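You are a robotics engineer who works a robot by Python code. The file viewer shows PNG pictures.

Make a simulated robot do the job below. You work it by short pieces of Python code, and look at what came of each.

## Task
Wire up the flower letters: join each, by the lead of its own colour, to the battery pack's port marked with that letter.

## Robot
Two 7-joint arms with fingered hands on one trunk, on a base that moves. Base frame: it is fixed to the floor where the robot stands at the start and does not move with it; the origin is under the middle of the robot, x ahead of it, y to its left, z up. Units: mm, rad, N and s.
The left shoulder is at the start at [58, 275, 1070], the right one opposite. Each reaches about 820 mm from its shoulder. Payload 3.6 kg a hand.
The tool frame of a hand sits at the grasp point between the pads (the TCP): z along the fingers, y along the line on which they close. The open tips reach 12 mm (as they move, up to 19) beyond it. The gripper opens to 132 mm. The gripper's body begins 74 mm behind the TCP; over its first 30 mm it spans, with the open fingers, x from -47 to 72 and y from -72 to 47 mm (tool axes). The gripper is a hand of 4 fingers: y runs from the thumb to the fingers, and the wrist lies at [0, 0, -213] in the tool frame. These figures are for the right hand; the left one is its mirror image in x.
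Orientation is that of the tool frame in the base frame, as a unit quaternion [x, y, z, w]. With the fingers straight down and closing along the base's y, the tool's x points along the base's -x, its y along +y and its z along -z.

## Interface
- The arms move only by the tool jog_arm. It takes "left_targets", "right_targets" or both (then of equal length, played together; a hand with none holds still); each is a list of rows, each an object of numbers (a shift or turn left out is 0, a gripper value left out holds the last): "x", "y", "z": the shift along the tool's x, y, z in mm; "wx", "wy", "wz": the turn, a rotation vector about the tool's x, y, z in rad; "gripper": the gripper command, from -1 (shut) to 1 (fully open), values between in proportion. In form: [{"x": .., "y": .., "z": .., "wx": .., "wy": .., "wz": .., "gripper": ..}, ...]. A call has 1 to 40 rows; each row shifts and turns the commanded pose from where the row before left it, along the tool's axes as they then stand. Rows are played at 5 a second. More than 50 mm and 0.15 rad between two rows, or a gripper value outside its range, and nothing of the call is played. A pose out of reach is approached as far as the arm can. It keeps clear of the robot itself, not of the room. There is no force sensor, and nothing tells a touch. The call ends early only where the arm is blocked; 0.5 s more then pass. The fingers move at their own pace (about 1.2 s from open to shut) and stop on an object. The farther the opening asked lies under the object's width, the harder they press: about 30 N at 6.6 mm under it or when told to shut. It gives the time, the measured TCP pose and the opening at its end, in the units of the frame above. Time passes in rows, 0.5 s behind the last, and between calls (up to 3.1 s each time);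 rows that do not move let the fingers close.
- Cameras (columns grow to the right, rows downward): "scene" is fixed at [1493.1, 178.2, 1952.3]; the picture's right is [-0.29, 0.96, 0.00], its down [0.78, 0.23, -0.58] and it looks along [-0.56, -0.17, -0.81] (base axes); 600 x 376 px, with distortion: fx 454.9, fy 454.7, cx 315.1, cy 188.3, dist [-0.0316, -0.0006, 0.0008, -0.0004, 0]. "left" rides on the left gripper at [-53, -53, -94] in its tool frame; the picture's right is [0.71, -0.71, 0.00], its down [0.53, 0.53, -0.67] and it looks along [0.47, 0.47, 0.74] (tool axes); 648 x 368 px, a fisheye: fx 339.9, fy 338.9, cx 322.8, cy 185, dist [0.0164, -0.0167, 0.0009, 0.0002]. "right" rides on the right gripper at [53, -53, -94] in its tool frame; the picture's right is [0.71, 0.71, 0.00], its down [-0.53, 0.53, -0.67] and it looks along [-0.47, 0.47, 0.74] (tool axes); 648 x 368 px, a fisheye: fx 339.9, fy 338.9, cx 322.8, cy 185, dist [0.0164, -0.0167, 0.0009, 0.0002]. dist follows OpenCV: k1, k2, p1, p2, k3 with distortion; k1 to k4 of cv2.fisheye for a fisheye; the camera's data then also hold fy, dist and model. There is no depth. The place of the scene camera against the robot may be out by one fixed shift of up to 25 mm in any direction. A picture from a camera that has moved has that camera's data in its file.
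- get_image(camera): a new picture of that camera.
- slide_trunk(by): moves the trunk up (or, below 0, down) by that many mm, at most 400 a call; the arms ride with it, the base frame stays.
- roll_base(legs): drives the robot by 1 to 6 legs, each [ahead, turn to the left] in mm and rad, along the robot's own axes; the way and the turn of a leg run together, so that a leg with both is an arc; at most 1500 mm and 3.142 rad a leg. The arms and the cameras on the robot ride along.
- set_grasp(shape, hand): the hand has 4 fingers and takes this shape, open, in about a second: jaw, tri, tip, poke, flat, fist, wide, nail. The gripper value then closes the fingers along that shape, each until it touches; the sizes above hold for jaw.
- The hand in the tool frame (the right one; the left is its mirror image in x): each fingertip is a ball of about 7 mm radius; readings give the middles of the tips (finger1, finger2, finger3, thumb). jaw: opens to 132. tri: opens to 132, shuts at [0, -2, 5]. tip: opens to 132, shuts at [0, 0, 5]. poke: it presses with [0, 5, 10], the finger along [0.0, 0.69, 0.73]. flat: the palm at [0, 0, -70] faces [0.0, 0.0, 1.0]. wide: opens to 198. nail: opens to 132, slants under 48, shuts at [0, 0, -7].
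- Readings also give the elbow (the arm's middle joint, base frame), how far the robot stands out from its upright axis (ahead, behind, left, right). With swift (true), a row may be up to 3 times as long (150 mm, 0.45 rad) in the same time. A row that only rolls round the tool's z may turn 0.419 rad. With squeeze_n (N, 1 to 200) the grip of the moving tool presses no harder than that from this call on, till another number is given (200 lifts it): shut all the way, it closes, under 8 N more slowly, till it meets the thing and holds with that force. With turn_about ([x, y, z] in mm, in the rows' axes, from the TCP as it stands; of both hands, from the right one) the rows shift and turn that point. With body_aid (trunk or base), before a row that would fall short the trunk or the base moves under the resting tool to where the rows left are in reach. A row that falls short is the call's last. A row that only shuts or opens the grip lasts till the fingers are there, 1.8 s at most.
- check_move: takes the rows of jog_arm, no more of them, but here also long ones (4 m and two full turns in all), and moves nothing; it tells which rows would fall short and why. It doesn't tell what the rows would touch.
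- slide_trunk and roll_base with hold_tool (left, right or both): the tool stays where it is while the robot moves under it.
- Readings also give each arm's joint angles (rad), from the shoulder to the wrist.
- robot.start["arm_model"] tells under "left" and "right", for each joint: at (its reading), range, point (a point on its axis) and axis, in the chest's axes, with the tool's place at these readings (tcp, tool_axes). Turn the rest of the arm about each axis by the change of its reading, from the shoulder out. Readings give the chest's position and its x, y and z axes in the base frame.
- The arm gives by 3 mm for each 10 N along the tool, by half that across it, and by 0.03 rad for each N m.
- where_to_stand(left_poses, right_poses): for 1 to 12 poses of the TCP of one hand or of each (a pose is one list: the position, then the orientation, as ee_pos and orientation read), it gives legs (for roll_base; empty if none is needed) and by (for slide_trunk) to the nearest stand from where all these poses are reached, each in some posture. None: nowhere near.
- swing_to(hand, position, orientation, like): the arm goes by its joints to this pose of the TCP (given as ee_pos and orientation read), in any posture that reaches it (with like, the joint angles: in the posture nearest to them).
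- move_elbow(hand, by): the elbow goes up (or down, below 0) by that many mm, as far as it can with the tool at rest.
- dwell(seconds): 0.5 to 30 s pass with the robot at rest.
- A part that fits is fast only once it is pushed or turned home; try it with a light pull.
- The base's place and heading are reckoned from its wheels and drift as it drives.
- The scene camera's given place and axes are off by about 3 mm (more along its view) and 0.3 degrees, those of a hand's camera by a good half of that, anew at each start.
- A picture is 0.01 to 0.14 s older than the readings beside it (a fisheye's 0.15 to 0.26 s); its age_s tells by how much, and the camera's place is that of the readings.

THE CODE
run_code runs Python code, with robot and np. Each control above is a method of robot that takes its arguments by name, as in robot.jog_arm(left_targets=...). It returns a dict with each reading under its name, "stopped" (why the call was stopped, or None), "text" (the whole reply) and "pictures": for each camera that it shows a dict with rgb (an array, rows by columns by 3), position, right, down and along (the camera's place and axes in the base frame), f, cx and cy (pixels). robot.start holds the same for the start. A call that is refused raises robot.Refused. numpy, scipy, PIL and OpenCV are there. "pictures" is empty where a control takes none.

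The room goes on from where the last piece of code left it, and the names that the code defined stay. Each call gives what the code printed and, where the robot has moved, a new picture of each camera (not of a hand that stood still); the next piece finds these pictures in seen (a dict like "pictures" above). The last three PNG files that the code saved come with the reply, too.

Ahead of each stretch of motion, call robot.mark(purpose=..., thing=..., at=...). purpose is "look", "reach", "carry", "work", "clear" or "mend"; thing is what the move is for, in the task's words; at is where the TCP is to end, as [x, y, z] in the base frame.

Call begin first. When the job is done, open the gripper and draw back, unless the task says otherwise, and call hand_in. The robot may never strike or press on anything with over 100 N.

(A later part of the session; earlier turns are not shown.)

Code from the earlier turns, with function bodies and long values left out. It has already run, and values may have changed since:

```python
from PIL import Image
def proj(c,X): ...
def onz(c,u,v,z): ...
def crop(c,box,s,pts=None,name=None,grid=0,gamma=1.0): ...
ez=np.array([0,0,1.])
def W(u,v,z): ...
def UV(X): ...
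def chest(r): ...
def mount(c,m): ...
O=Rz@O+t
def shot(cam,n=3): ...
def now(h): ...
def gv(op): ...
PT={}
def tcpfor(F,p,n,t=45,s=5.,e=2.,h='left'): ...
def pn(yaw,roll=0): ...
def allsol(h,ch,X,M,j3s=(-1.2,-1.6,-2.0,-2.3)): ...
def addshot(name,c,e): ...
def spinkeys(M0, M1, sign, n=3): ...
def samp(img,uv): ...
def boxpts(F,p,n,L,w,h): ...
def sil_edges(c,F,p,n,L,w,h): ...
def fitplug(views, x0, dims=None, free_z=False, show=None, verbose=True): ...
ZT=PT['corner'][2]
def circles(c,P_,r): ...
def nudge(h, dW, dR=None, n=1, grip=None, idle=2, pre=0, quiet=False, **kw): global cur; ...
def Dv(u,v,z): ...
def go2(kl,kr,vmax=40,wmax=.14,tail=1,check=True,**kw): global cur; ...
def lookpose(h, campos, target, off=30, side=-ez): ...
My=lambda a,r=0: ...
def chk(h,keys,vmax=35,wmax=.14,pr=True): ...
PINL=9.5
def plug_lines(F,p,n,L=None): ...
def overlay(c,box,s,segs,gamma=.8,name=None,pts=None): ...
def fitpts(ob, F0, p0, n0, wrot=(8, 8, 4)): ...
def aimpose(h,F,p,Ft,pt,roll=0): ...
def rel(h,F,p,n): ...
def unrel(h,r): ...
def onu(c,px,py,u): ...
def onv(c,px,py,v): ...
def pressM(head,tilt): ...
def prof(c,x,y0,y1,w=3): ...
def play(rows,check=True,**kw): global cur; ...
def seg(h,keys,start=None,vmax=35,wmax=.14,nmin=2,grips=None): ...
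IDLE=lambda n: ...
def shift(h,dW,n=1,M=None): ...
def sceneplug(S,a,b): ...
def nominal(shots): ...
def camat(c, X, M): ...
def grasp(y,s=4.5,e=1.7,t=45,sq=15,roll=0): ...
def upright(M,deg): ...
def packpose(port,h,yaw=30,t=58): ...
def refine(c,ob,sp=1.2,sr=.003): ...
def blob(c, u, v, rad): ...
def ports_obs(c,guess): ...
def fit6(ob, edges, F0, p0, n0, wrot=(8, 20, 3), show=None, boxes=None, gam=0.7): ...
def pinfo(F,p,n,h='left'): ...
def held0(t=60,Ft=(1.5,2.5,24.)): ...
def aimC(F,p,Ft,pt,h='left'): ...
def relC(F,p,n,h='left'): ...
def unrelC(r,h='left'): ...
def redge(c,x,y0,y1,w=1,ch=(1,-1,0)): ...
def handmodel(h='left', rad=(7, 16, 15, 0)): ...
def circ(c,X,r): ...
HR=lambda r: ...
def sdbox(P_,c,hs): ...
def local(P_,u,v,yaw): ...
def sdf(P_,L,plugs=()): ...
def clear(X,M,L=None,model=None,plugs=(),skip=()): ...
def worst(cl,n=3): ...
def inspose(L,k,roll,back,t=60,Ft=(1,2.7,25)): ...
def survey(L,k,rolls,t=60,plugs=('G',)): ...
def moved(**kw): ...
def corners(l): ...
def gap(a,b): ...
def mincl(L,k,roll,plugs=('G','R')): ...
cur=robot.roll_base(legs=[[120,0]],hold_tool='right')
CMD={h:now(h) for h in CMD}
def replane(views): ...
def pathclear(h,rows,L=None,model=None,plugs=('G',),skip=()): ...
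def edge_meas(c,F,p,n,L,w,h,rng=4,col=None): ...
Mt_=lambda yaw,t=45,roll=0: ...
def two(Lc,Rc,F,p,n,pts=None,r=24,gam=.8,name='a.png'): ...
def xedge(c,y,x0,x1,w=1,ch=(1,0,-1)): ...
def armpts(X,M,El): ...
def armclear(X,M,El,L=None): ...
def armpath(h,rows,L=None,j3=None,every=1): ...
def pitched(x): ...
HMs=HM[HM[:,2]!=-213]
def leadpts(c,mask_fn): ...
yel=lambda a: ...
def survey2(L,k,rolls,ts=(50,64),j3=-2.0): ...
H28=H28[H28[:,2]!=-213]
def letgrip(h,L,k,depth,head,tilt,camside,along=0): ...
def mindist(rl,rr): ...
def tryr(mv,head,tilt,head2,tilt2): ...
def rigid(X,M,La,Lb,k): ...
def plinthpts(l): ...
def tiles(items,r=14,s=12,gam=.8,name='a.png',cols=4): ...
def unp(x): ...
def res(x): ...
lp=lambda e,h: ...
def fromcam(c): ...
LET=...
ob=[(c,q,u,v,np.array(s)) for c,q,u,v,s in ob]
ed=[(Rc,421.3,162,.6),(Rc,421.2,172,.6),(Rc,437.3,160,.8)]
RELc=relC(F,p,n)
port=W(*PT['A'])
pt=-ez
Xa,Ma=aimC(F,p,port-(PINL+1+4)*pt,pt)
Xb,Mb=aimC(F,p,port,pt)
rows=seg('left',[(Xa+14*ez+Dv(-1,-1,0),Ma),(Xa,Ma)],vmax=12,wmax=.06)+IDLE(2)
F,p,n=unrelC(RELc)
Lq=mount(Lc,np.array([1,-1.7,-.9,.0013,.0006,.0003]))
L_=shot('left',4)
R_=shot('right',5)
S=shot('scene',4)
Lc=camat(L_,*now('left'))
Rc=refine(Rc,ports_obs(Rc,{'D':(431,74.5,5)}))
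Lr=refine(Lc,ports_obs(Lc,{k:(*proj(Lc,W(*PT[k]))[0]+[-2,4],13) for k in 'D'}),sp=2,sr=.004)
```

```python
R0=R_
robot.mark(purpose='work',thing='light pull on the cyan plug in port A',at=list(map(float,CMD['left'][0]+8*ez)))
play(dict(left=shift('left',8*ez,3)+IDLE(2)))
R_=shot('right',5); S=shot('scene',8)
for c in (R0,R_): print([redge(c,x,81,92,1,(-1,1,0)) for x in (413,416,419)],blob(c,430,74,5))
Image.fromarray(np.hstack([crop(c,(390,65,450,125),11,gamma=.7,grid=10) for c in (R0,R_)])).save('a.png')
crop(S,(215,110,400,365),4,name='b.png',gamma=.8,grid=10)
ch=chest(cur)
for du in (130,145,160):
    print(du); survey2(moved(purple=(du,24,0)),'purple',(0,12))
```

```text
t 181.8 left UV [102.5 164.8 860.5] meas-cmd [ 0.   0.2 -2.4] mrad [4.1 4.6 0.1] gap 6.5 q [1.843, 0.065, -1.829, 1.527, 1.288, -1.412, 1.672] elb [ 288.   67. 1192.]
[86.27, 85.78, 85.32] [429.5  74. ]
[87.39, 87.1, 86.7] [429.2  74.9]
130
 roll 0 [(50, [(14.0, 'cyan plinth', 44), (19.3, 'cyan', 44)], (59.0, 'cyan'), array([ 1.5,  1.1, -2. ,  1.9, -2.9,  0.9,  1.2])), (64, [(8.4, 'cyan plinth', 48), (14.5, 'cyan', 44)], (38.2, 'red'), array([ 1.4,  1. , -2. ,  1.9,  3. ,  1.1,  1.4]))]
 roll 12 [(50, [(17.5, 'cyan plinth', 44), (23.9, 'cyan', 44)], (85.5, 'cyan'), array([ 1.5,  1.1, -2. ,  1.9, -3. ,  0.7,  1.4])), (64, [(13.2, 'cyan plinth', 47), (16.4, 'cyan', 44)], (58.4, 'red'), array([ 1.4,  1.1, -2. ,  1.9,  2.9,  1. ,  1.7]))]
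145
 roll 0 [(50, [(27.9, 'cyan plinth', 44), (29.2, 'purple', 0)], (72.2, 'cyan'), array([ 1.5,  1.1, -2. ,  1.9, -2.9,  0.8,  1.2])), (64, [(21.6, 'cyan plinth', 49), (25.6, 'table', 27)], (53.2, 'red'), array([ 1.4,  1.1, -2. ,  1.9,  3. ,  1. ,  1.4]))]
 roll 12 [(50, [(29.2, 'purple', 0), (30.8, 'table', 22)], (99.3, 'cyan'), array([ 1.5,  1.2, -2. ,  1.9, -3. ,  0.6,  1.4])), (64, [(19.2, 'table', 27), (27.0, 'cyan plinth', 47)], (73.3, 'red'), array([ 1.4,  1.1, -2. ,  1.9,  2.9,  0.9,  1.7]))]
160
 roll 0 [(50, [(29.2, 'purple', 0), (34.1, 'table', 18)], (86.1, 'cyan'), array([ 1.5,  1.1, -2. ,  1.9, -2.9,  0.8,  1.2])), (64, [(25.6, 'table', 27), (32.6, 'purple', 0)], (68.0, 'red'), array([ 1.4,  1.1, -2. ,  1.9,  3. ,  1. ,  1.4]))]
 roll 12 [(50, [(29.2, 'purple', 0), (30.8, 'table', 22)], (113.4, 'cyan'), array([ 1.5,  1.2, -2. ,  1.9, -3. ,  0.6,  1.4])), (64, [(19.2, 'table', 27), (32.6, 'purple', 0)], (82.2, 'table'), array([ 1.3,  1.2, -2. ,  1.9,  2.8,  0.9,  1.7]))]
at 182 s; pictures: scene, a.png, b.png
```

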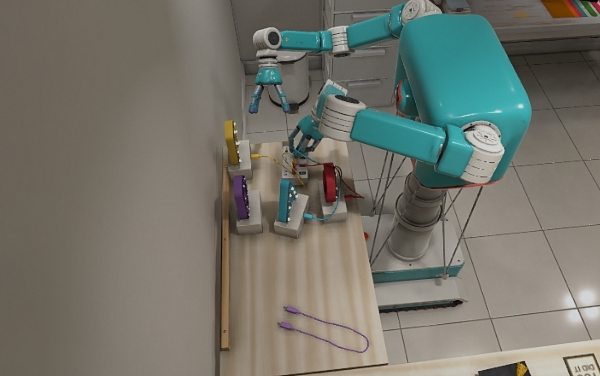

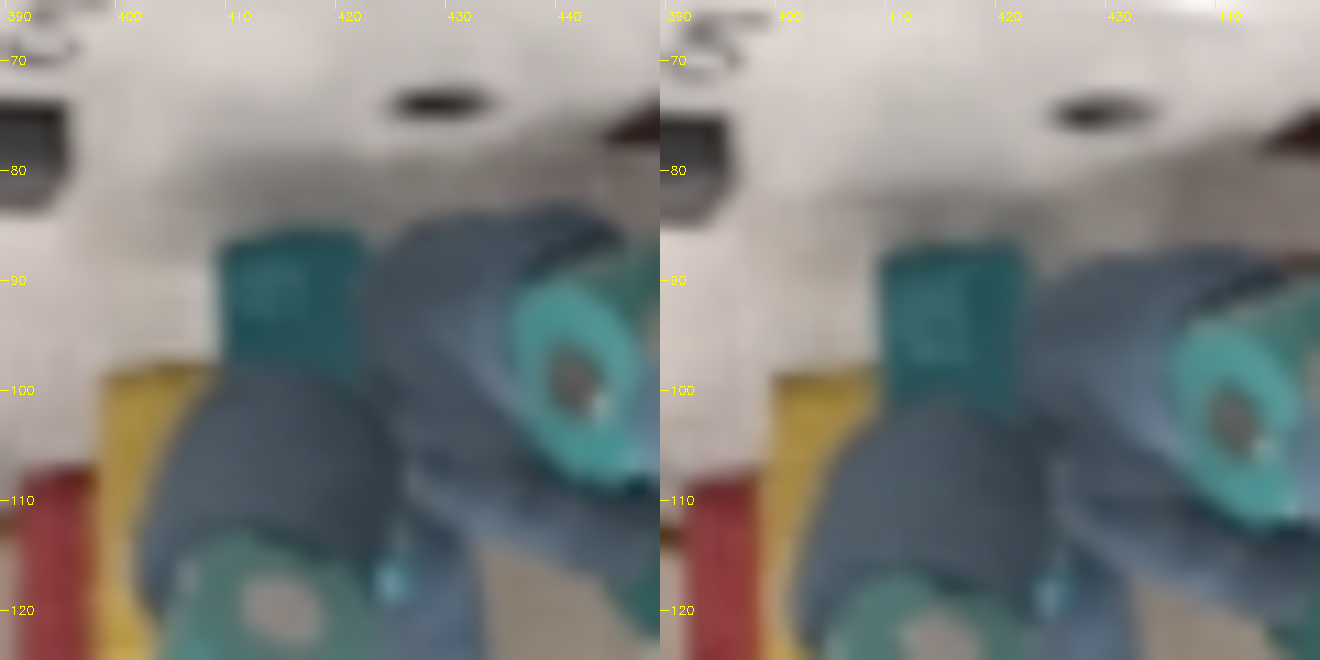

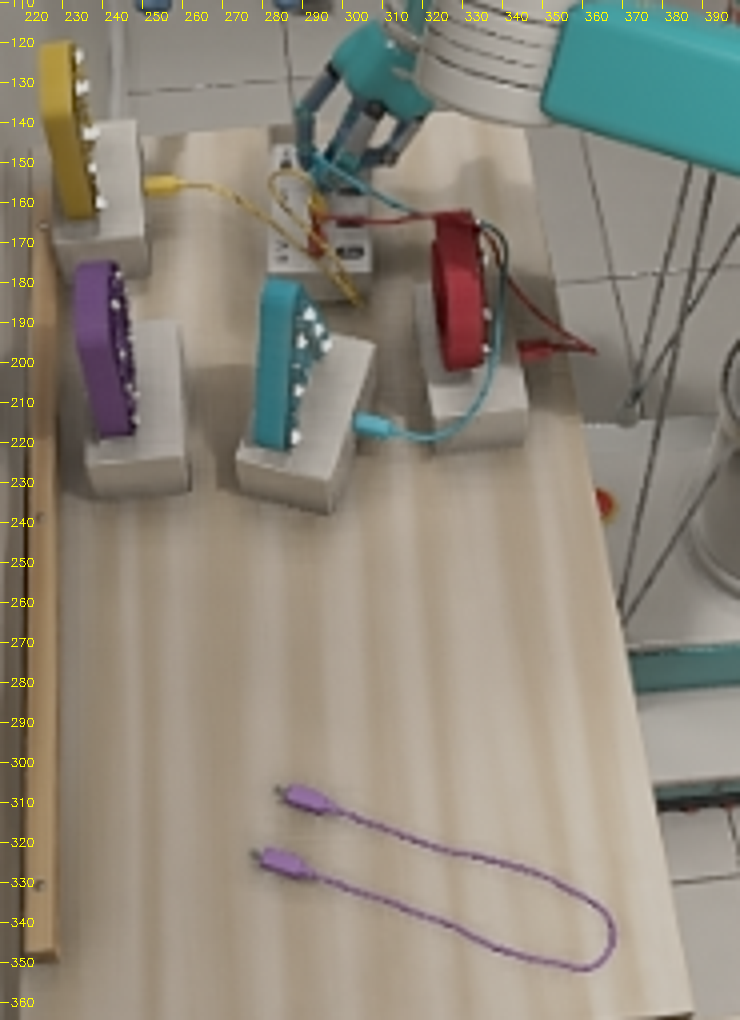

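```python
Xt,Mt=letgrip('left',LET,'purple',15,0,12,'left',along=6); Xtp=Xt-45*Mt[:,2]
X0,M0=CMD['left']; X0=X0-1.5*ez; sk_=spinkeys(M0,Mt,0)
r0=shift('left',-1.5*ez)+[dict(gripper=gv(27))]
keys=[(X0+Dv(-14,-20,22),M0),(W(85,138,950),sk_(.1)),(W(130,190,1025),sk_(.4)),(W(235,290,1040),sk_(.82)),(Xtp,Mt)]
rl=seg('left',keys,start=(X0,M0),vmax=40,grips={9:gv(66)})+IDLE(2)
H66=handmodel('left',(40,)*4); H66=H66[H66[:,2]!=-213]
pathclear('left',r0+rl,model=H28,plugs=('G','R')); pathclear('left',r0+rl,model=H66,plugs=(),skip=('pack','switch')); armpath('left',r0+rl); mindist(r0+rl,[])
Lp_=moved(purple=(145,23.5,0)); Xt2,Mt2=rigid(Xt,Mt,LET,Lp_,'purple'); print(worst(clear(Xt2,Mt2,Lp_,model=H66)),worst(clear(Xt,Mt,LET,model=H66)))
if play(dict(left=r0+rl+seg('left',[(Xt,Mt),(Xt2,Mt2)],start=(Xtp,Mt))),check='only'):
    robot.mark(purpose='clear',thing='cyan plug in port A',at=list(map(float,keys[0][0])))
    play(dict(left=r0),check=False)
    robot.mark(purpose='reach',thing='purple letter',at=list(map(float,Xtp)))
    play(dict(left=rl),check=False)
    L_=shot('left',4); R_=shot('right',4); S=shot('scene',5)
    Image.fromarray(np.hstack([crop(R_,(220,40,500,330),3,gamma=.8),crop(S,(200,70,400,288),4,gamma=.8)[:870]])).save('b.png'); crop(L_,(200,0,450,280),4,gamma=.8,grid=10,name='a.png')
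```

```text
left 22 [(0.1, 'plugR', 'row', 0, 'sph', 35), (0.3, 'pack', 'row', 0, 'sph', 51), (16.1, 'switch', 'row', 0, 'sph', 17), (19.7, 'purple', 'row', 19, 'sph', 0)]
left 22 [(23.9, 'purple', 'row', 19, 'sph', 0), (32.1, 'table', 'row', 0, 'sph', 51), (47.5, 'wall', 'row', 19, 'sph', 44), (57.7, 'cyan', 'row', 18, 'sph', 5)]
arm [(75.2, 'wall', 19), (75.2, 'wall', 20)] q min [ 1.8  0.  -1.8  1.3  1.3 -1.4 -1.5] max [ 2.2  0.7 -1.8  1.6  1.9 -1.2  1.7]
hands apart [76, 76, 71, 67, 71, 76, 85, 96, 109, 118, 129, 142, 157, 175, 193, 211, 230, 249, 263, 271, 271, 271]
[(4.3, 'purple', 17), (14.6, 'wall', 44), (101.7, 'purple plinth', 0)] [(4.3, 'purple', 0), (38.1, 'wall', 44), (57.6, 'cyan', 10)]
ok 30
t 183.3 left UV [102.4 165.1 860.4] meas-cmd [ 0.   0.5 -1. ] mrad [2.  0.3 0.6] gap 28.0 q [1.843, 0.063, -1.831, 1.524, 1.286, -1.414, 1.672] elb [ 288.   63. 1190.]
t 187.5 left UV [ 291.9  323.8 1017. ] meas-cmd [-0.4  0.9  0.4] mrad [-2.7 -1.9  4. ] gap 66.0 q [1.721, 0.745, -1.449, 1.271, 1.656, -1.403, -1.463] elb [ 497.   69. 1226.]
at 188 s; pictures: scene, left, b.png, a.png
```

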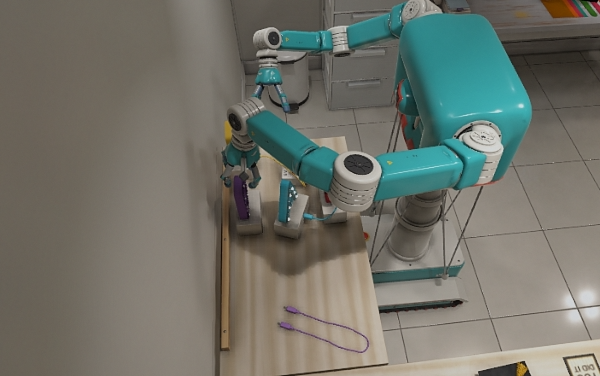

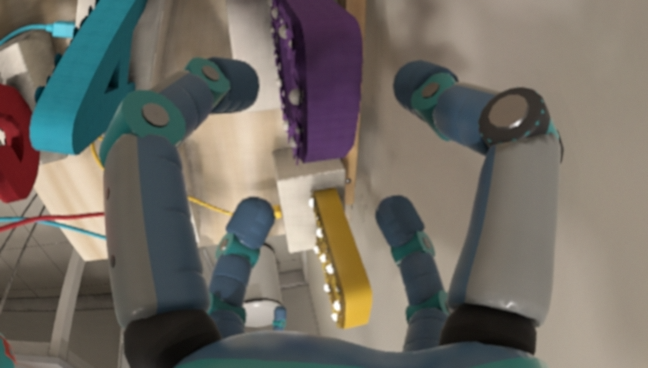

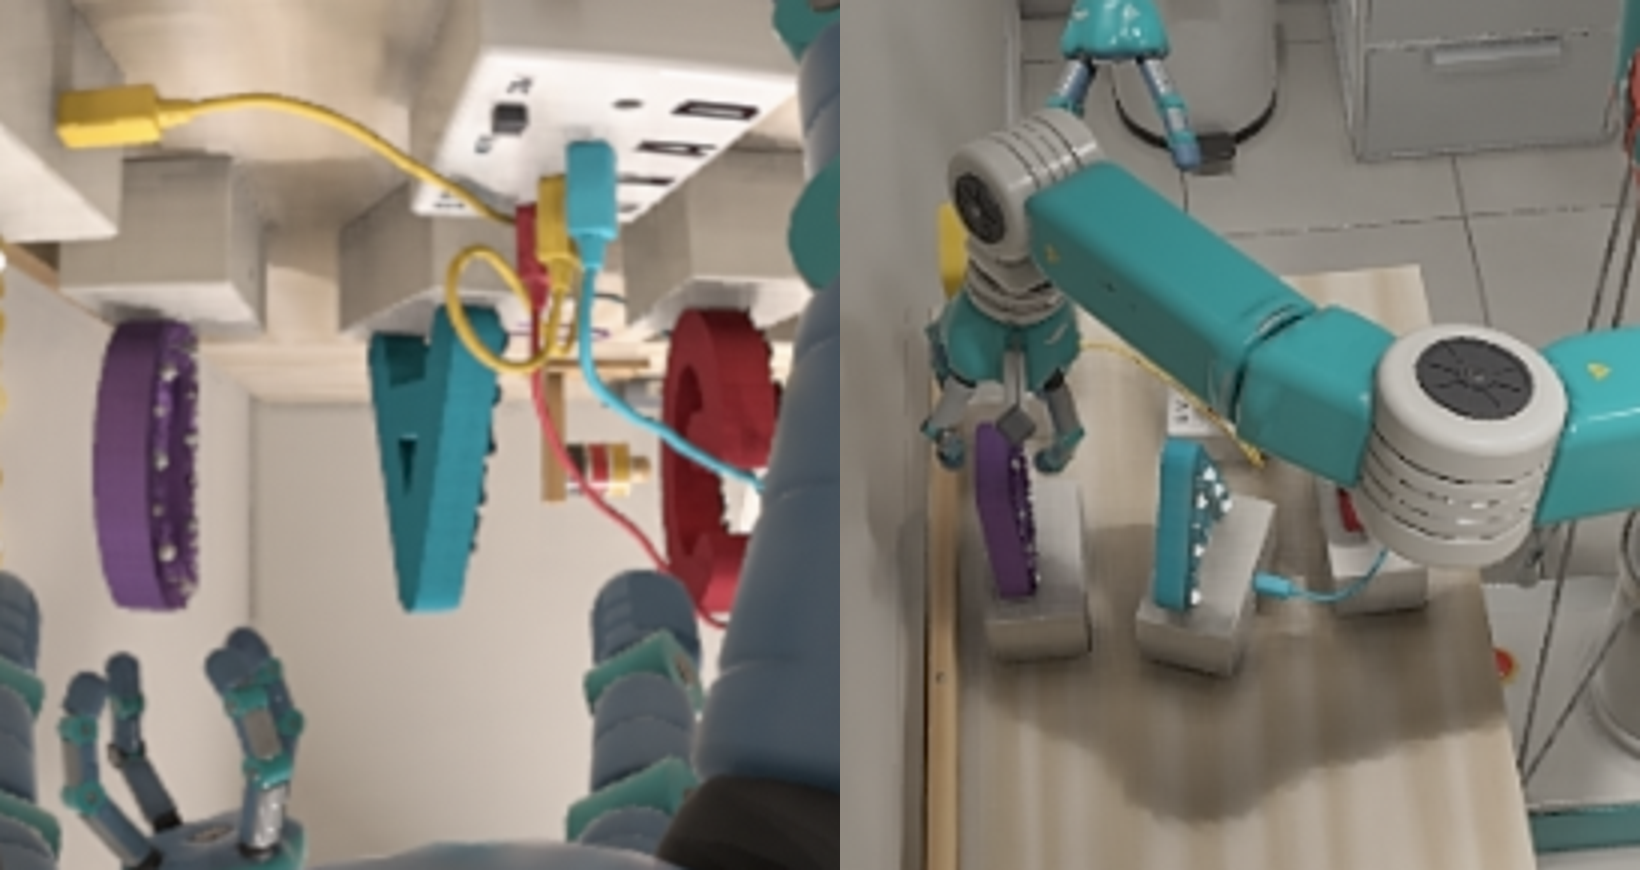

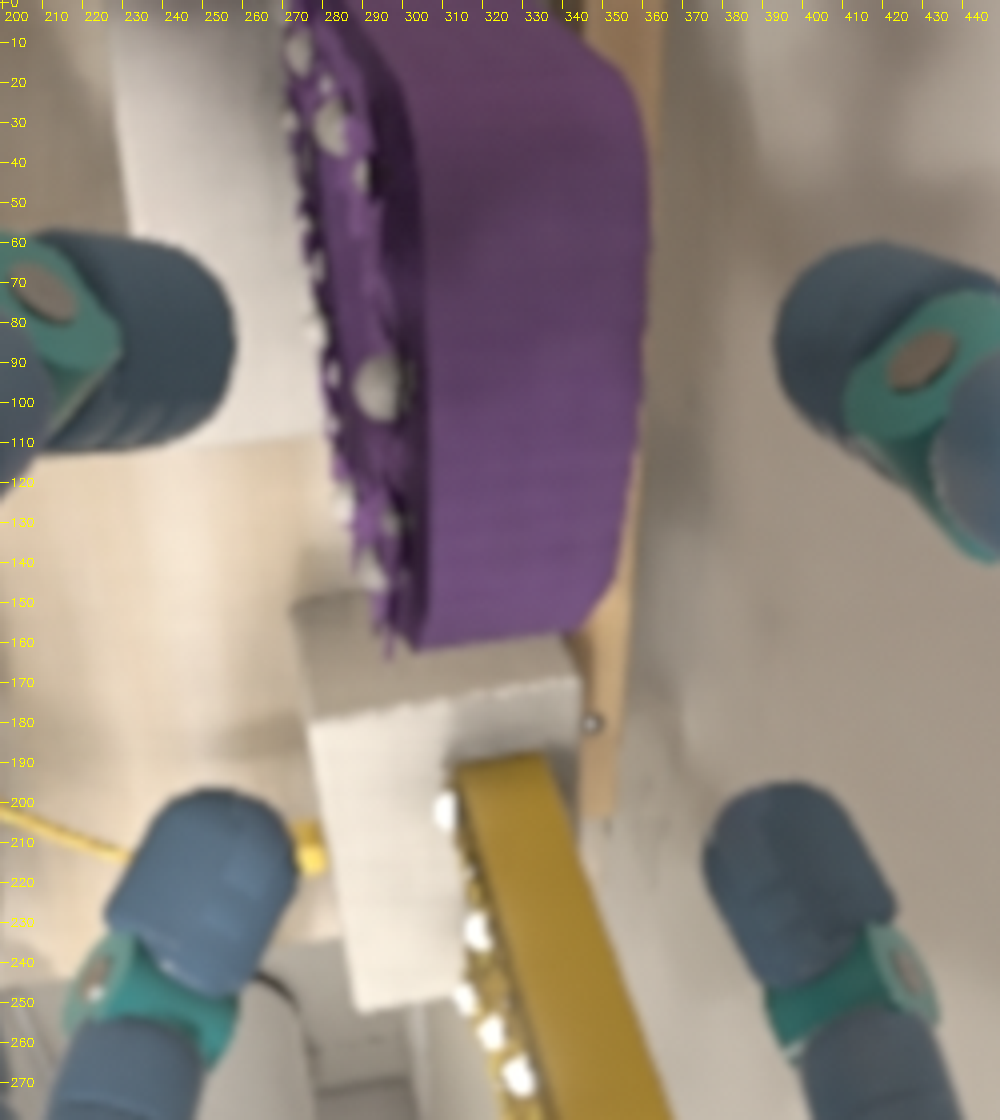

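```python
Lc=camat(L_,*CMD['left'])
for px in [(306,60),(361.5,60),(306.5,100),(359.5,100),(306.5,130),(356,130)]: print(px,UV(onz(Lc,*px,982.7)))
for px in [(228,20),(232.5,55),(278,109)]: print(px,UV(onz(Lc,*px,852.7)))
cv=np.mean([UV(onz(Lc,*px,982.7))[1] for px in [(306,60),(361.5,60),(306.5,100),(359.5,100)]]); print(cv,UV(Xt+5*Mt[:,2]))
```

```text
(306, 60) [318.2 322.  982.7]
(361.5, 60) [316.7 344.5 982.7]
(306.5, 100) [300.4 321.8 982.7]
(359.5, 100) [298.2 344.8 982.7]
(306.5, 130) [285.6 321.4 982.7]
(356, 130) [282.8 344.1 982.7]
(228, 20) [307.1 285.4 852.7]
(232.5, 55) [278.8 285.7 852.7]
(278, 109) [226.  317.5 852.7]
333.24911094725803 [292.3 333.3 967.7]
at 188 s; pictures: none, as the robot has not moved
```

```python
robot.mark(purpose='reach',thing='purple letter',at=list(map(float,Xt)))
play(dict(left=seg('left',[(Xt,Mt)],vmax=14)+[dict(gripper=-1.)]+IDLE(1)),squeeze_n=40)
print(cur['left_fingertips'])
R_=shot('right',3); crop(R_,(220,130,370,330),4,gamma=.8,name='a.png')
```

```text
t 190.7 left UV [292.6 331.  971.6] meas-cmd [ 0.3 -1.2 -1. ] mrad [5.8 3.7 4.4] gap 38.0 q [1.649, 0.703, -1.463, 1.229, 1.616, -1.349, -1.477] elb [ 488.   77. 1202.]
[[-28.3, 0.1, 5.1], [0.1, 27.2, 5.4], [21.7, -0.5, 4.3], [-0.2, -21.9, 4.1]]
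at 191 s; pictures: scene, left, a.png
```

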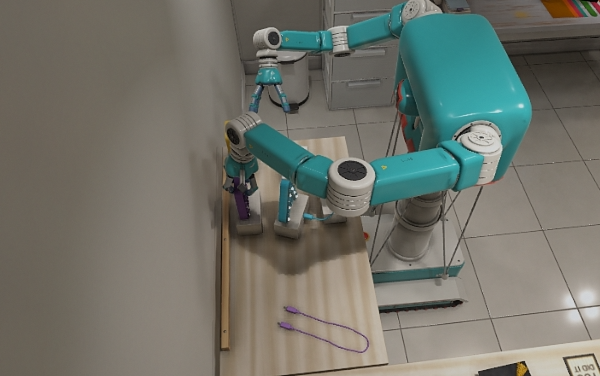

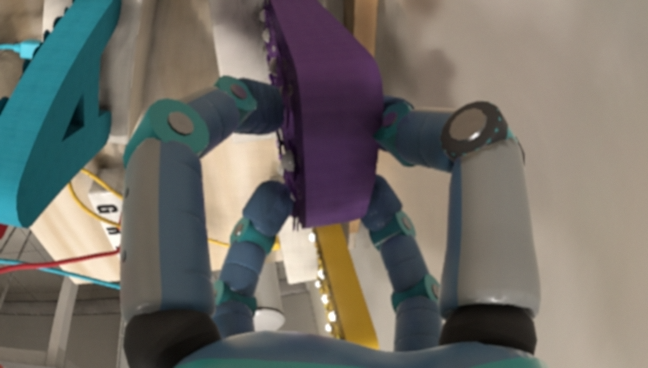

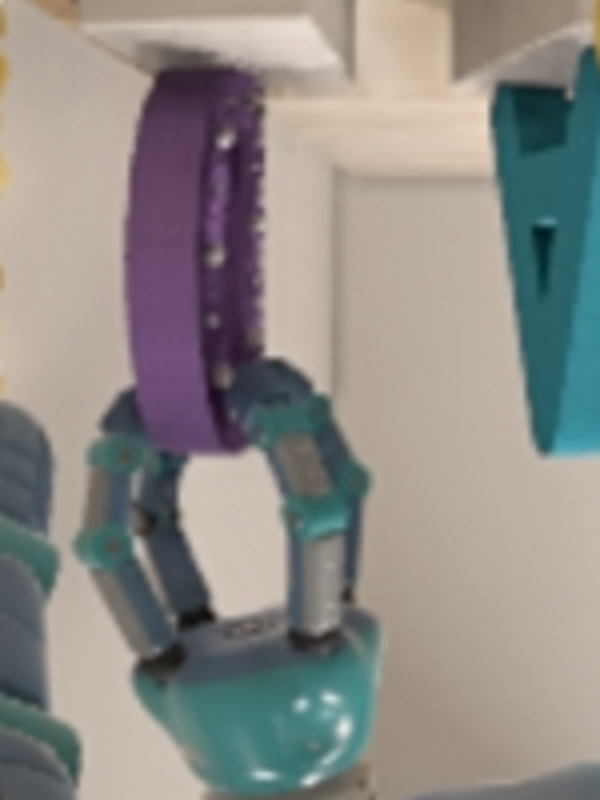

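```python
XLa,MLa=CMD['left']
robot.mark(purpose='carry',thing='purple letter, out to where its port can be reached',at=list(map(float,XLa+Dv(145,22,0))))
play(dict(left=seg('left',[(XLa+Dv(0,0,11),MLa),(XLa+Dv(70,6,12),MLa),(XLa+Dv(145,13,10),MLa)],vmax=18)+IDLE(2)))
print(cur['left_fingertips'])
R_=shot('right',5); S=shot('scene',5); L_=shot('left',3); Rc=camat(R_,*CMD['right']); Rc=refine(Rc,ports_obs(Rc,{'D':(429.3,74.5,5)}))
Lq=moved(purple=(145,13,0)); pq=plinthpts(Lq['purple'])
segs=[np.array([pq[k] for k in ('TL','TR','BR','BL','TL')])+7*ez,np.array([pq['TR'],pq['TRb'],pq['TRb']-52.3*ez,pq['BR']])+7*ez,np.array([W(77,382.5,830.5),W(680,382.5,830.5)])]
Image.fromarray(np.hstack([overlay(Rc,(230,90,350,250),6,segs,.8),overlay(S,(205,170,325,330),6,segs,.8)])).save('a.png')
```

```text
t 193.8 left UV [438.3 343.2 981.6] meas-cmd [ 1. -2. -1.] mrad [16.4 13.1  3.9] gap 36.9 q [1.585, 0.972, -1.45, 1.215, 1.676, -1.347, -1.772] elb [ 570.   43. 1205.]
[[-26.3, -0.5, 5.1], [0.5, 25.9, 4.6], [21.1, -0.7, 3.8], [-0.1, -21.3, 4.4]]
refine [ 1.3  0.4 -0.3] [-0.5  1.9  0.8] res px [0.1 0. ]
at 194 s; pictures: scene, left, a.png
```

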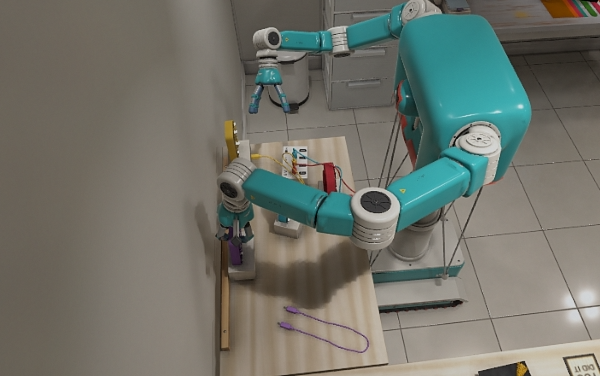

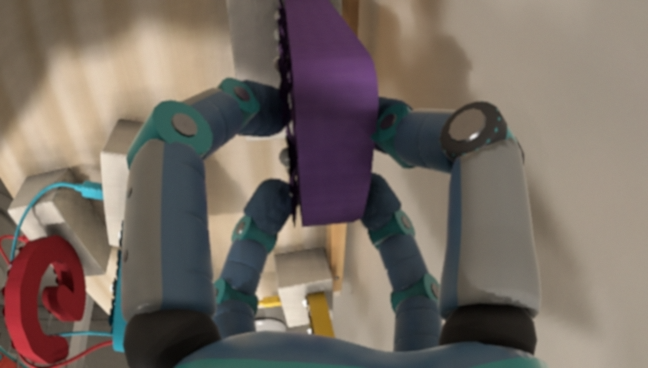

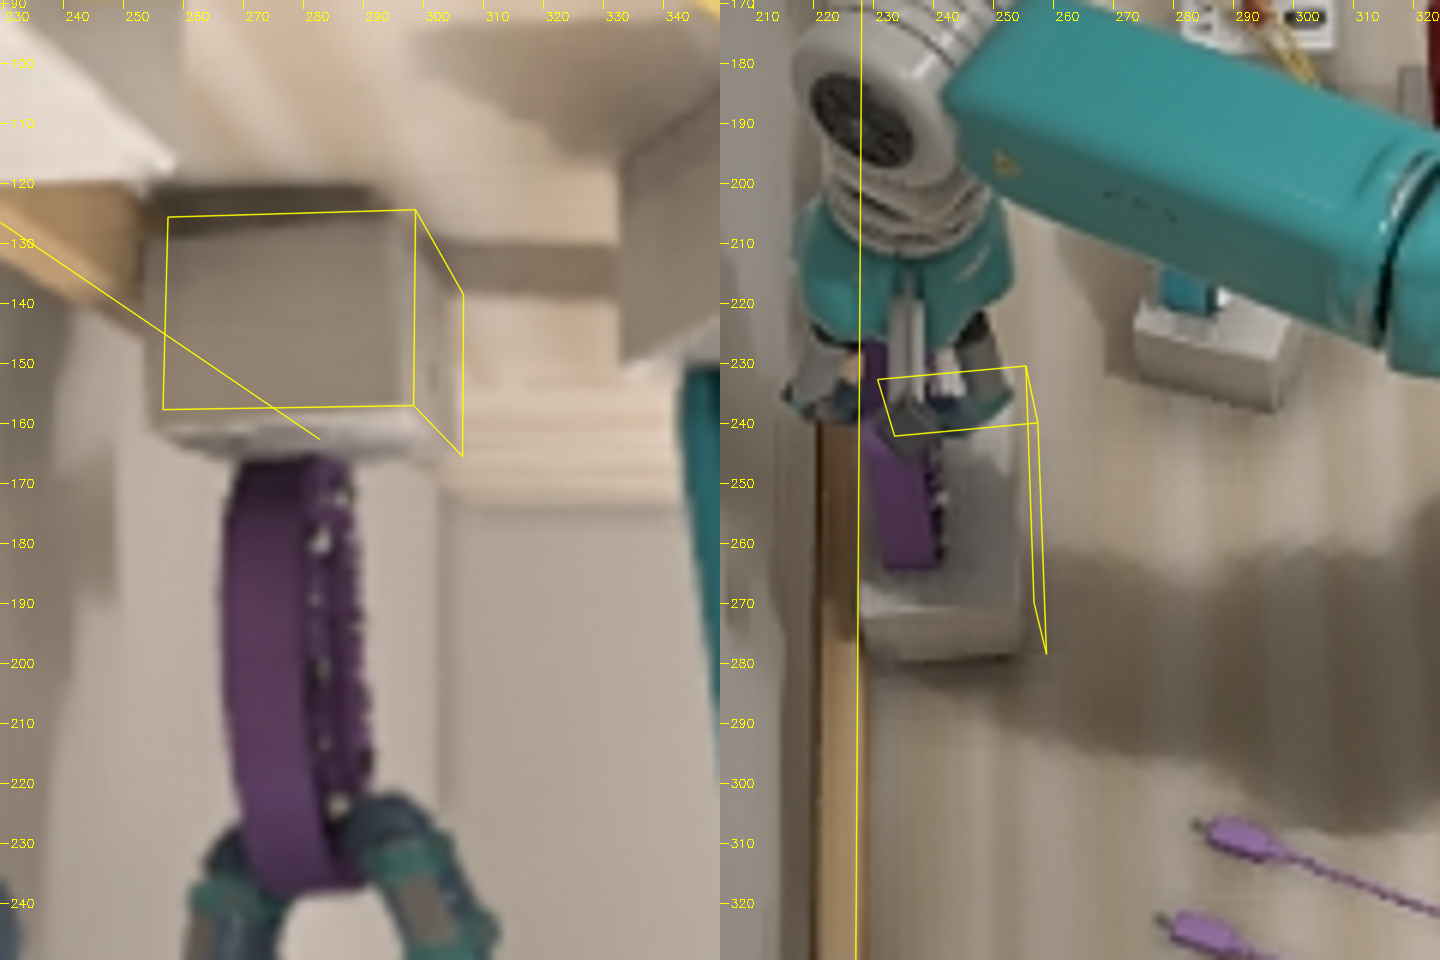

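```python
X0,M0=CMD['left']
play(dict(left=seg('left',[(X0+Dv(0,2,-7),M0),(X0+Dv(0,7,-10.5),M0)],vmax=4)+IDLE(1)))
LET=moved(purple=(145,20.5,0))
f,yw=sceneplug(S,(285.8,307.6),(296,310.7)); print(f,yw)
Xg,Mg=tcpfor(W(*f,ZT+5.5),*pn(yw),s=5,e=1.7); Xp=Xg-8*Mg[:,2]+24*ez
X0,M0=CMD['left']; sk_=spinkeys(M0,Mg,0)
r0=[dict(gripper=gv(60))]
keys=[(X0-40*M0[:,2],M0),(W(490,285,1010),sk_(.35)),(W(565,235,925),sk_(.8)),(Xp+Dv(0,0,20),sk_(.98)),(Xp,Mg)]
rl=seg('left',keys,vmax=36,grips={7:gv(36)})+IDLE(2)
pathclear('left',r0+rl,model=H66,skip=('table',)); armpath('left',r0+rl)
if play(dict(left=r0+rl),check='only'):
    robot.mark(purpose='clear',thing='purple letter',at=list(map(float,keys[0][0])))
    play(dict(left=r0),check=False)
    robot.mark(purpose='reach',thing='plug of the purple lead',at=list(map(float,Xp)))
    play(dict(left=rl),check=False)
    L_=shot('left',5); R_=shot('right',5); S=shot('scene',5); Rc=camat(R_,*CMD['right']); Rc=refine(Rc,ports_obs(Rc,{'D':(429.3,74.5,5)}))
    pq=plinthpts(LET['purple']); segs=[np.array([pq[k] for k in ('TL','TR','BR','BL','TL')]),np.array([pq['TR'],pq['TRb'],pq['TRb']-52.3*ez,pq['BR']])]
    Image.fromarray(np.hstack([overlay(Rc,(230,90,350,250),6,segs,.8),overlay(S,(205,170,325,330),6,segs,.8)])).save('b.png'); crop(L_,(280,80,380,220),6,gamma=.8,grid=10,name='a.png')
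```

```text
t 195.5 left UV [438.8 349.3 975.4] meas-cmd [ 1.5 -2.9  3.3] mrad [26.5 12.2  1.5] gap 36.9 q [1.574, 0.941, -1.452, 1.162, 1.672, -1.347, -1.796] elb [ 563.   49. 1199.]
[578.2 235.6] -23.42712541103445
left 21 [(4.8, 'purple', 'row', 0, 'sph', 17), (18.1, 'wall', 'row', 0, 'sph', 44), (96.1, 'purple plinth', 'row', 18, 'sph', 51), (108.6, 'cyan', 'row', 0, 'sph', 27)]
arm [(51.0, 'wall', 0), (53.3, 'wall', 1)] q min [ 0.9  0.9 -1.4  1.2  1.5 -1.4 -3.9] max [ 1.6  1.7 -1.4  1.9  1.7 -0.1 -1.8]
NOT MOVED: left hand would fall short: row 14, 15 (row 14: joint 7 at its end (1 is at the shoulder); short by 20.0 mm and 0.122 rad; another posture of the arm reaches the last pose; with body_aid the robot looks for a place from which the rows are in reach)
at 195 s; pictures: scene, left
```

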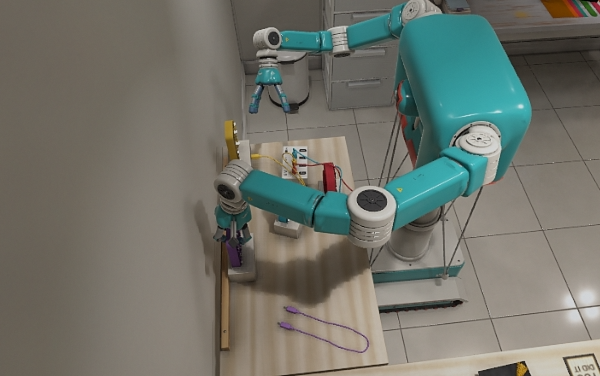

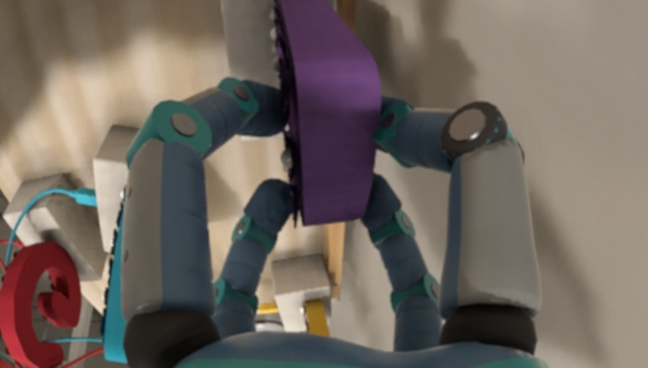

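```python
ch=chest(cur)
def sols(X,M,j3s=(-1.0,-1.4,-1.8,-2.1,-2.4)):
    for q_,el in allsol('left',ch,X,M,j3s):
        q2=q_.copy(); q2[4]+=np.pi; q2[5]*=-1; q2[6]+=np.pi; q2[4:]=(q2[4:]+np.pi)%(2*np.pi)-np.pi
        print('  ',' '.join('%.2f'%v for v in q_),'|',' '.join('%.2f'%v for v in q2[4:]),el)
print('pre'); sols(Xp,Mg); print('grasp'); sols(Xg,Mg)
Xi,Mi=inspose(LET,'purple',0,0,53,Ft=(1,0,23)); print('ins'); sols(Xi,Mi)
def chk_(rows):
    o=robot.check_move(left_targets=[{k:v for k,v in r.items() if k!='gripper'} or dict(x=0.) for r in rows]); return o['text'].split('\n')[0][:150]
for nm,keys in {
 'a':[(X0-40*M0[:,2],M0),(W(490,280,1010),upright(sk_(.45),12)),(W(565,230,925),upright(sk_(.95),20)),(Xp+Dv(0,0,20),upright(Mg,6)),(Xp,Mg)],
 'b':[(X0-40*M0[:,2],M0),(W(480,280,1015),sk_(.6)),(W(540,235,950),sk_(1.)),(Xp+Dv(0,0,20),Mg),(Xp,Mg)],
 'c':[(X0-40*M0[:,2],M0),(W(470,270,1015),Mt_(40,35)),(W(510,225,950),Mt_(5,48)),(W(560,215,885),Mt_(-18,48)),(Xp,Mg)]}.items():
    rl=seg('left',keys,vmax=36); print(nm,len(rl),chk_(rl+seg('left',[(Xg,Mg)],start=(Xp,Mg))))
```

```text
pre
   0.54 1.60 -1.00 1.84 -1.67 0.27 -0.76 | 1.47 -0.27 2.38 [ 721. -161. 1144.]
   0.86 1.64 -1.40 1.84 -1.66 0.16 -0.71 | 1.48 -0.16 2.43 [ 716. -146. 1170.]
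   1.19 1.64 -1.80 1.84 -1.71 0.06 -0.61 | 1.43 -0.06 2.54 [ 709. -130. 1191.]
   1.42 1.61 -2.10 1.83 1.81 0.02 2.20 | -1.33 -0.02 -0.94 [ 701. -117. 1207.]
   1.65 1.55 -2.40 1.83 1.66 0.13 2.42 | -1.48 -0.13 -0.72 [ 689.  -98. 1226.]
grasp
   0.51 1.52 -1.00 1.77 -1.73 0.26 -0.75 | 1.41 -0.26 2.39 [ 718. -153. 1119.]
   0.82 1.57 -1.40 1.78 -1.78 0.13 -0.62 | 1.36 -0.13 2.53 [ 713. -134. 1149.]
   1.13 1.57 -1.80 1.78 -2.47 0.02 0.15 | 0.67 -0.02 -2.99 [ 705. -114. 1173.]
   1.36 1.53 -2.10 1.77 1.83 0.09 2.18 | -1.31 -0.09 -0.96 [ 696.  -97. 1191.]
   1.57 1.46 -2.40 1.76 1.74 0.21 2.36 | -1.40 -0.21 -0.78 [ 681.  -75. 1210.]
ins
   0.73 1.07 -1.00 1.95 -2.88 1.02 0.52 | 0.26 -1.02 -2.62 [ 653.  -57. 1033.]
   1.03 1.16 -1.40 1.95 -2.90 0.96 0.82 | 0.24 -0.96 -2.32 [ 652.  -29. 1095.]
   1.33 1.15 -1.80 1.95 -2.95 0.91 1.10 | 0.19 -0.91 -2.04 [ 633.   -2. 1149.]
   1.55 1.08 -2.10 1.95 -3.00 0.88 1.34 | 0.15 -0.88 -1.80 [ 607.   19. 1188.]
   1.76 0.95 -2.40 1.94 -3.06 0.85 1.64 | 0.08 -0.85 -1.50 [ 563.   41. 1226.]
a 20 left hand would fall short: row 12, 13, 14, 15, 16 (row 12: joint 7 at its end (1 is at the shoulder); short by 7.0 mm and 0.052 rad; another posture 
b 21 left hand would fall short: row 14, 15 (row 14: joint 7 at its end (1 is at the shoulder); short by 14.0 mm and 0.105 rad; another posture of the arm 
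c 19 every row is in reach
at 195 s; pictures: scene
```

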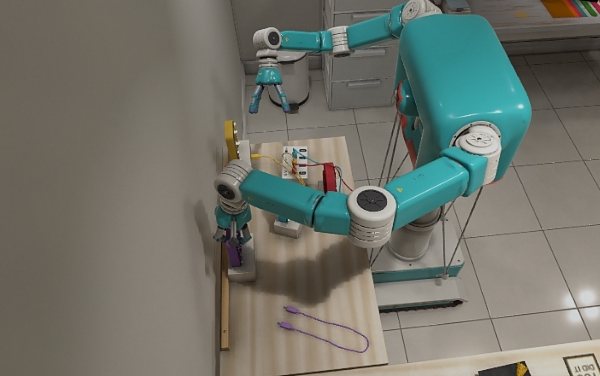

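```python
keys=[(X0-40*M0[:,2],M0),(W(470,270,1015),Mt_(40,35)),(W(510,225,950),Mt_(5,48)),(W(560,215,885),Mt_(-18,48)),(Xp,Mg)]
rl=seg('left',keys,vmax=36,grips={8:gv(36)})+IDLE(2)
pathclear('left',r0+rl,model=H66,skip=('table',)); armpath('left',r0+rl)
if play(dict(left=r0+rl),check='only'):
    robot.mark(purpose='clear',thing='purple letter',at=list(map(float,keys[0][0])))
    play(dict(left=r0),check=False)
    robot.mark(purpose='reach',thing='plug of the purple lead',at=list(map(float,Xp)))
    play(dict(left=rl),check=False)
    L_=shot('left',5); R_=shot('right',5); S=shot('scene',5); Rc=camat(R_,*CMD['right']); Rc=refine(Rc,ports_obs(Rc,{'D':(429.3,74.5,5)}))
    pq=plinthpts(LET['purple']); segs=[np.array([pq[k] for k in ('TL','TR','BR','BL','TL')]),np.array([pq['TR'],pq['TRb'],pq['TRb']-52.3*ez,pq['BR']])]
    Image.fromarray(np.hstack([overlay(Rc,(230,90,350,250),6,segs,.8),overlay(S,(205,170,325,330),6,segs,.8)])).save('b.png'); crop(L_,(280,80,380,220),6,gamma=.8,grid=10,name='a.png')
```

```text
left 22 [(4.8, 'purple', 'row', 0, 'sph', 17), (18.1, 'wall', 'row', 0, 'sph', 44), (94.2, 'purple plinth', 'row', 18, 'sph', 51), (95.3, 'cyan', 'row', 10, 'sph', 44)]
arm [(51.0, 'wall', 0), (53.5, 'wall', 1)] q min [ 0.9  0.9 -1.4  1.2  0.5 -1.5 -3.8] max [ 1.6  1.7 -1.4  2.3  1.7 -0.1 -1.8]
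ok 22
t 196.9 left UV [438.6 352.3 971.6] meas-cmd [ 1.3  0.1 -0.5] mrad [-3.8 -0.2  3.8] gap 61.1 q [1.567, 0.953, -1.452, 1.192, 1.651, -1.314, -1.777] elb [ 565.   48. 1199.]
t 201.2 left UV [586.9 214.9 848.7] meas-cmd [ 0.5 -1.9 -1.3] mrad [-3.2 -2.1 -0.6] gap 35.5 q [1.326, 1.632, -1.981, 1.848, 0.339, -0.016, -2.634] elb [ 705. -126. 1199.]
refine [ 1.5  0.2 -0.4] [-0.1  2.3  0.8] res px [0.1 0. ]
at 201 s; pictures: scene, left, b.png, a.png
```

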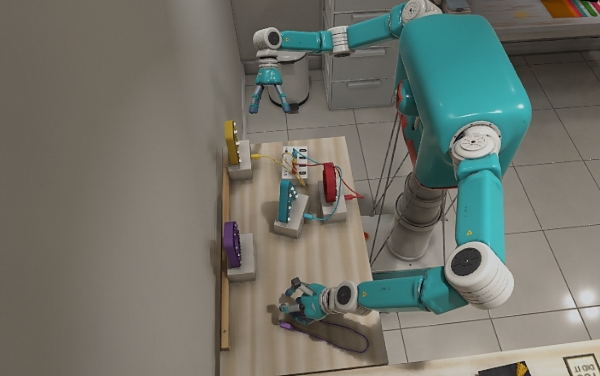

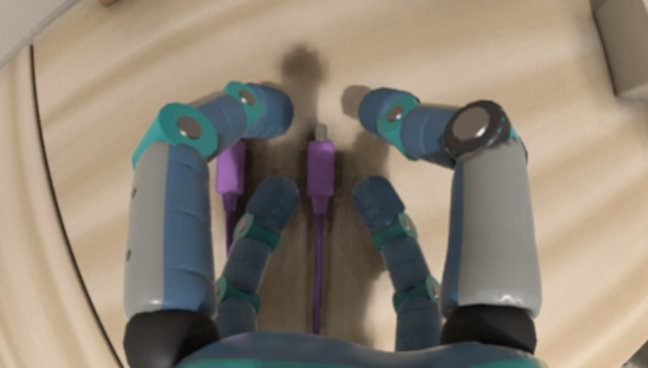

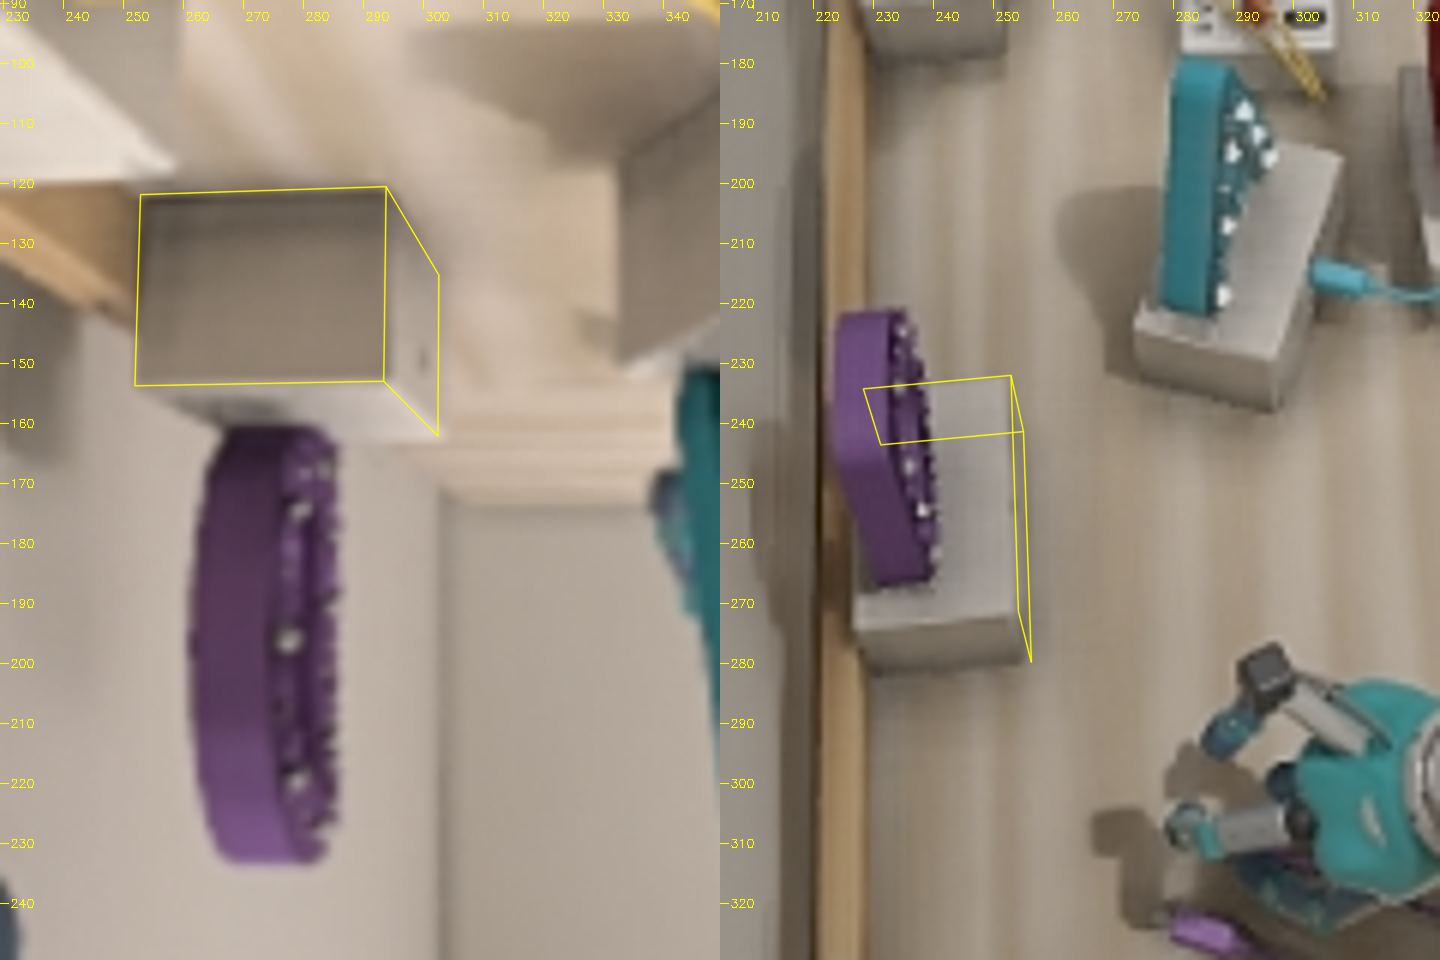

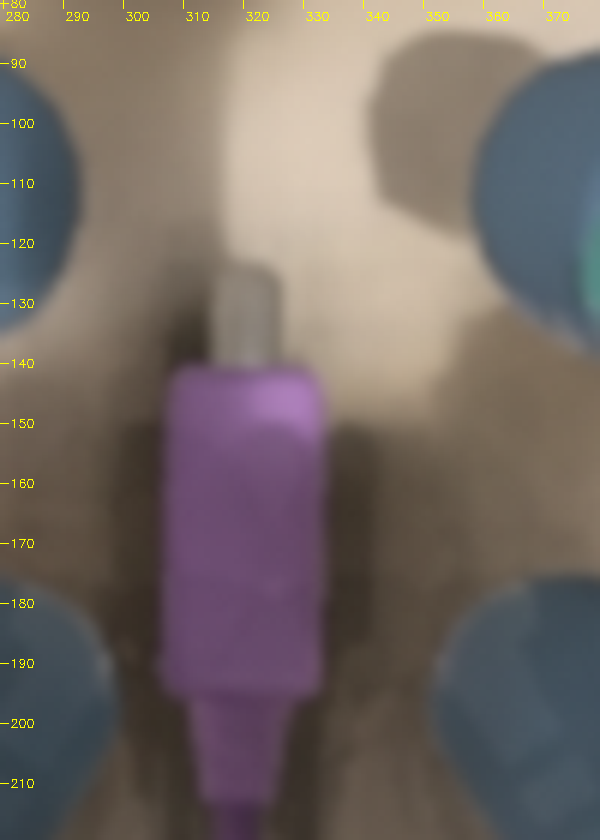

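```python
Lc=camat(L_,*CMD['left'])
a_=UV(onz(Lc,320.3,140.5,ZT+11)); b_=UV(onz(Lc,319.5,195,ZT+11)); print(a_,b_,np.linalg.norm(a_-b_)); yw2=np.degrees(np.arctan2(*(a_-b_)[:2]))
y=fitplug([Lc],[a_[0],a_[1],yw2,ZT+5.5],show='b.png')
Xg,Mg=tcpfor(W(y[0],y[1],y[3]),*pn(y[2]),t=45,s=4.3,e=1.7); Xg=Xg-.4*np.cross(ez,pn(y[2])[0])
X1=Xg+3.5*ez
rl=seg('left',[(X1+12*ez,Mg),(X1,Mg)],vmax=7,wmax=.06,grips={3:gv(29)})+shift('left',-3.5*ez,1,Mg)+IDLE(1)+[dict(gripper=-1.)]+IDLE(1)
if abs(y[2]-yw2)<4 and abs(y[0]-a_[0])+abs(y[1]-a_[1])<2:
    robot.mark(purpose='reach',thing='plug of the purple lead',at=list(map(float,Xg)))
    play(dict(left=rl),squeeze_n=15); print(cur['left_fingertips'])
    L_=shot('left',3); crop(L_,(270,80,390,230),6,name='a.png',grid=10,gamma=.8)
```

```text
[582.4 232.3 811.4] [592.7 209.  811.4] 25.472916122791577
fit [582.3 232.  -24.4 806. ] rms px 0.37 [43]
t 204.4 left UV [588.9 216.7 820.6] meas-cmd [ 0.6 -1.   0.2] mrad [-5.8 -1.5  3.7] gap 8.5 q [1.093, 1.585, -1.768, 1.784, 0.291, -0.005, -2.644] elb [ 708. -118. 1176.]
[[-5.7, 0.7, 5.3], [-0.5, 14.3, 4.2], [14.4, 1.3, 3.9], [-0.2, -4.3, 2.8]]
at 204 s; pictures: scene, left, b.png, a.png
```

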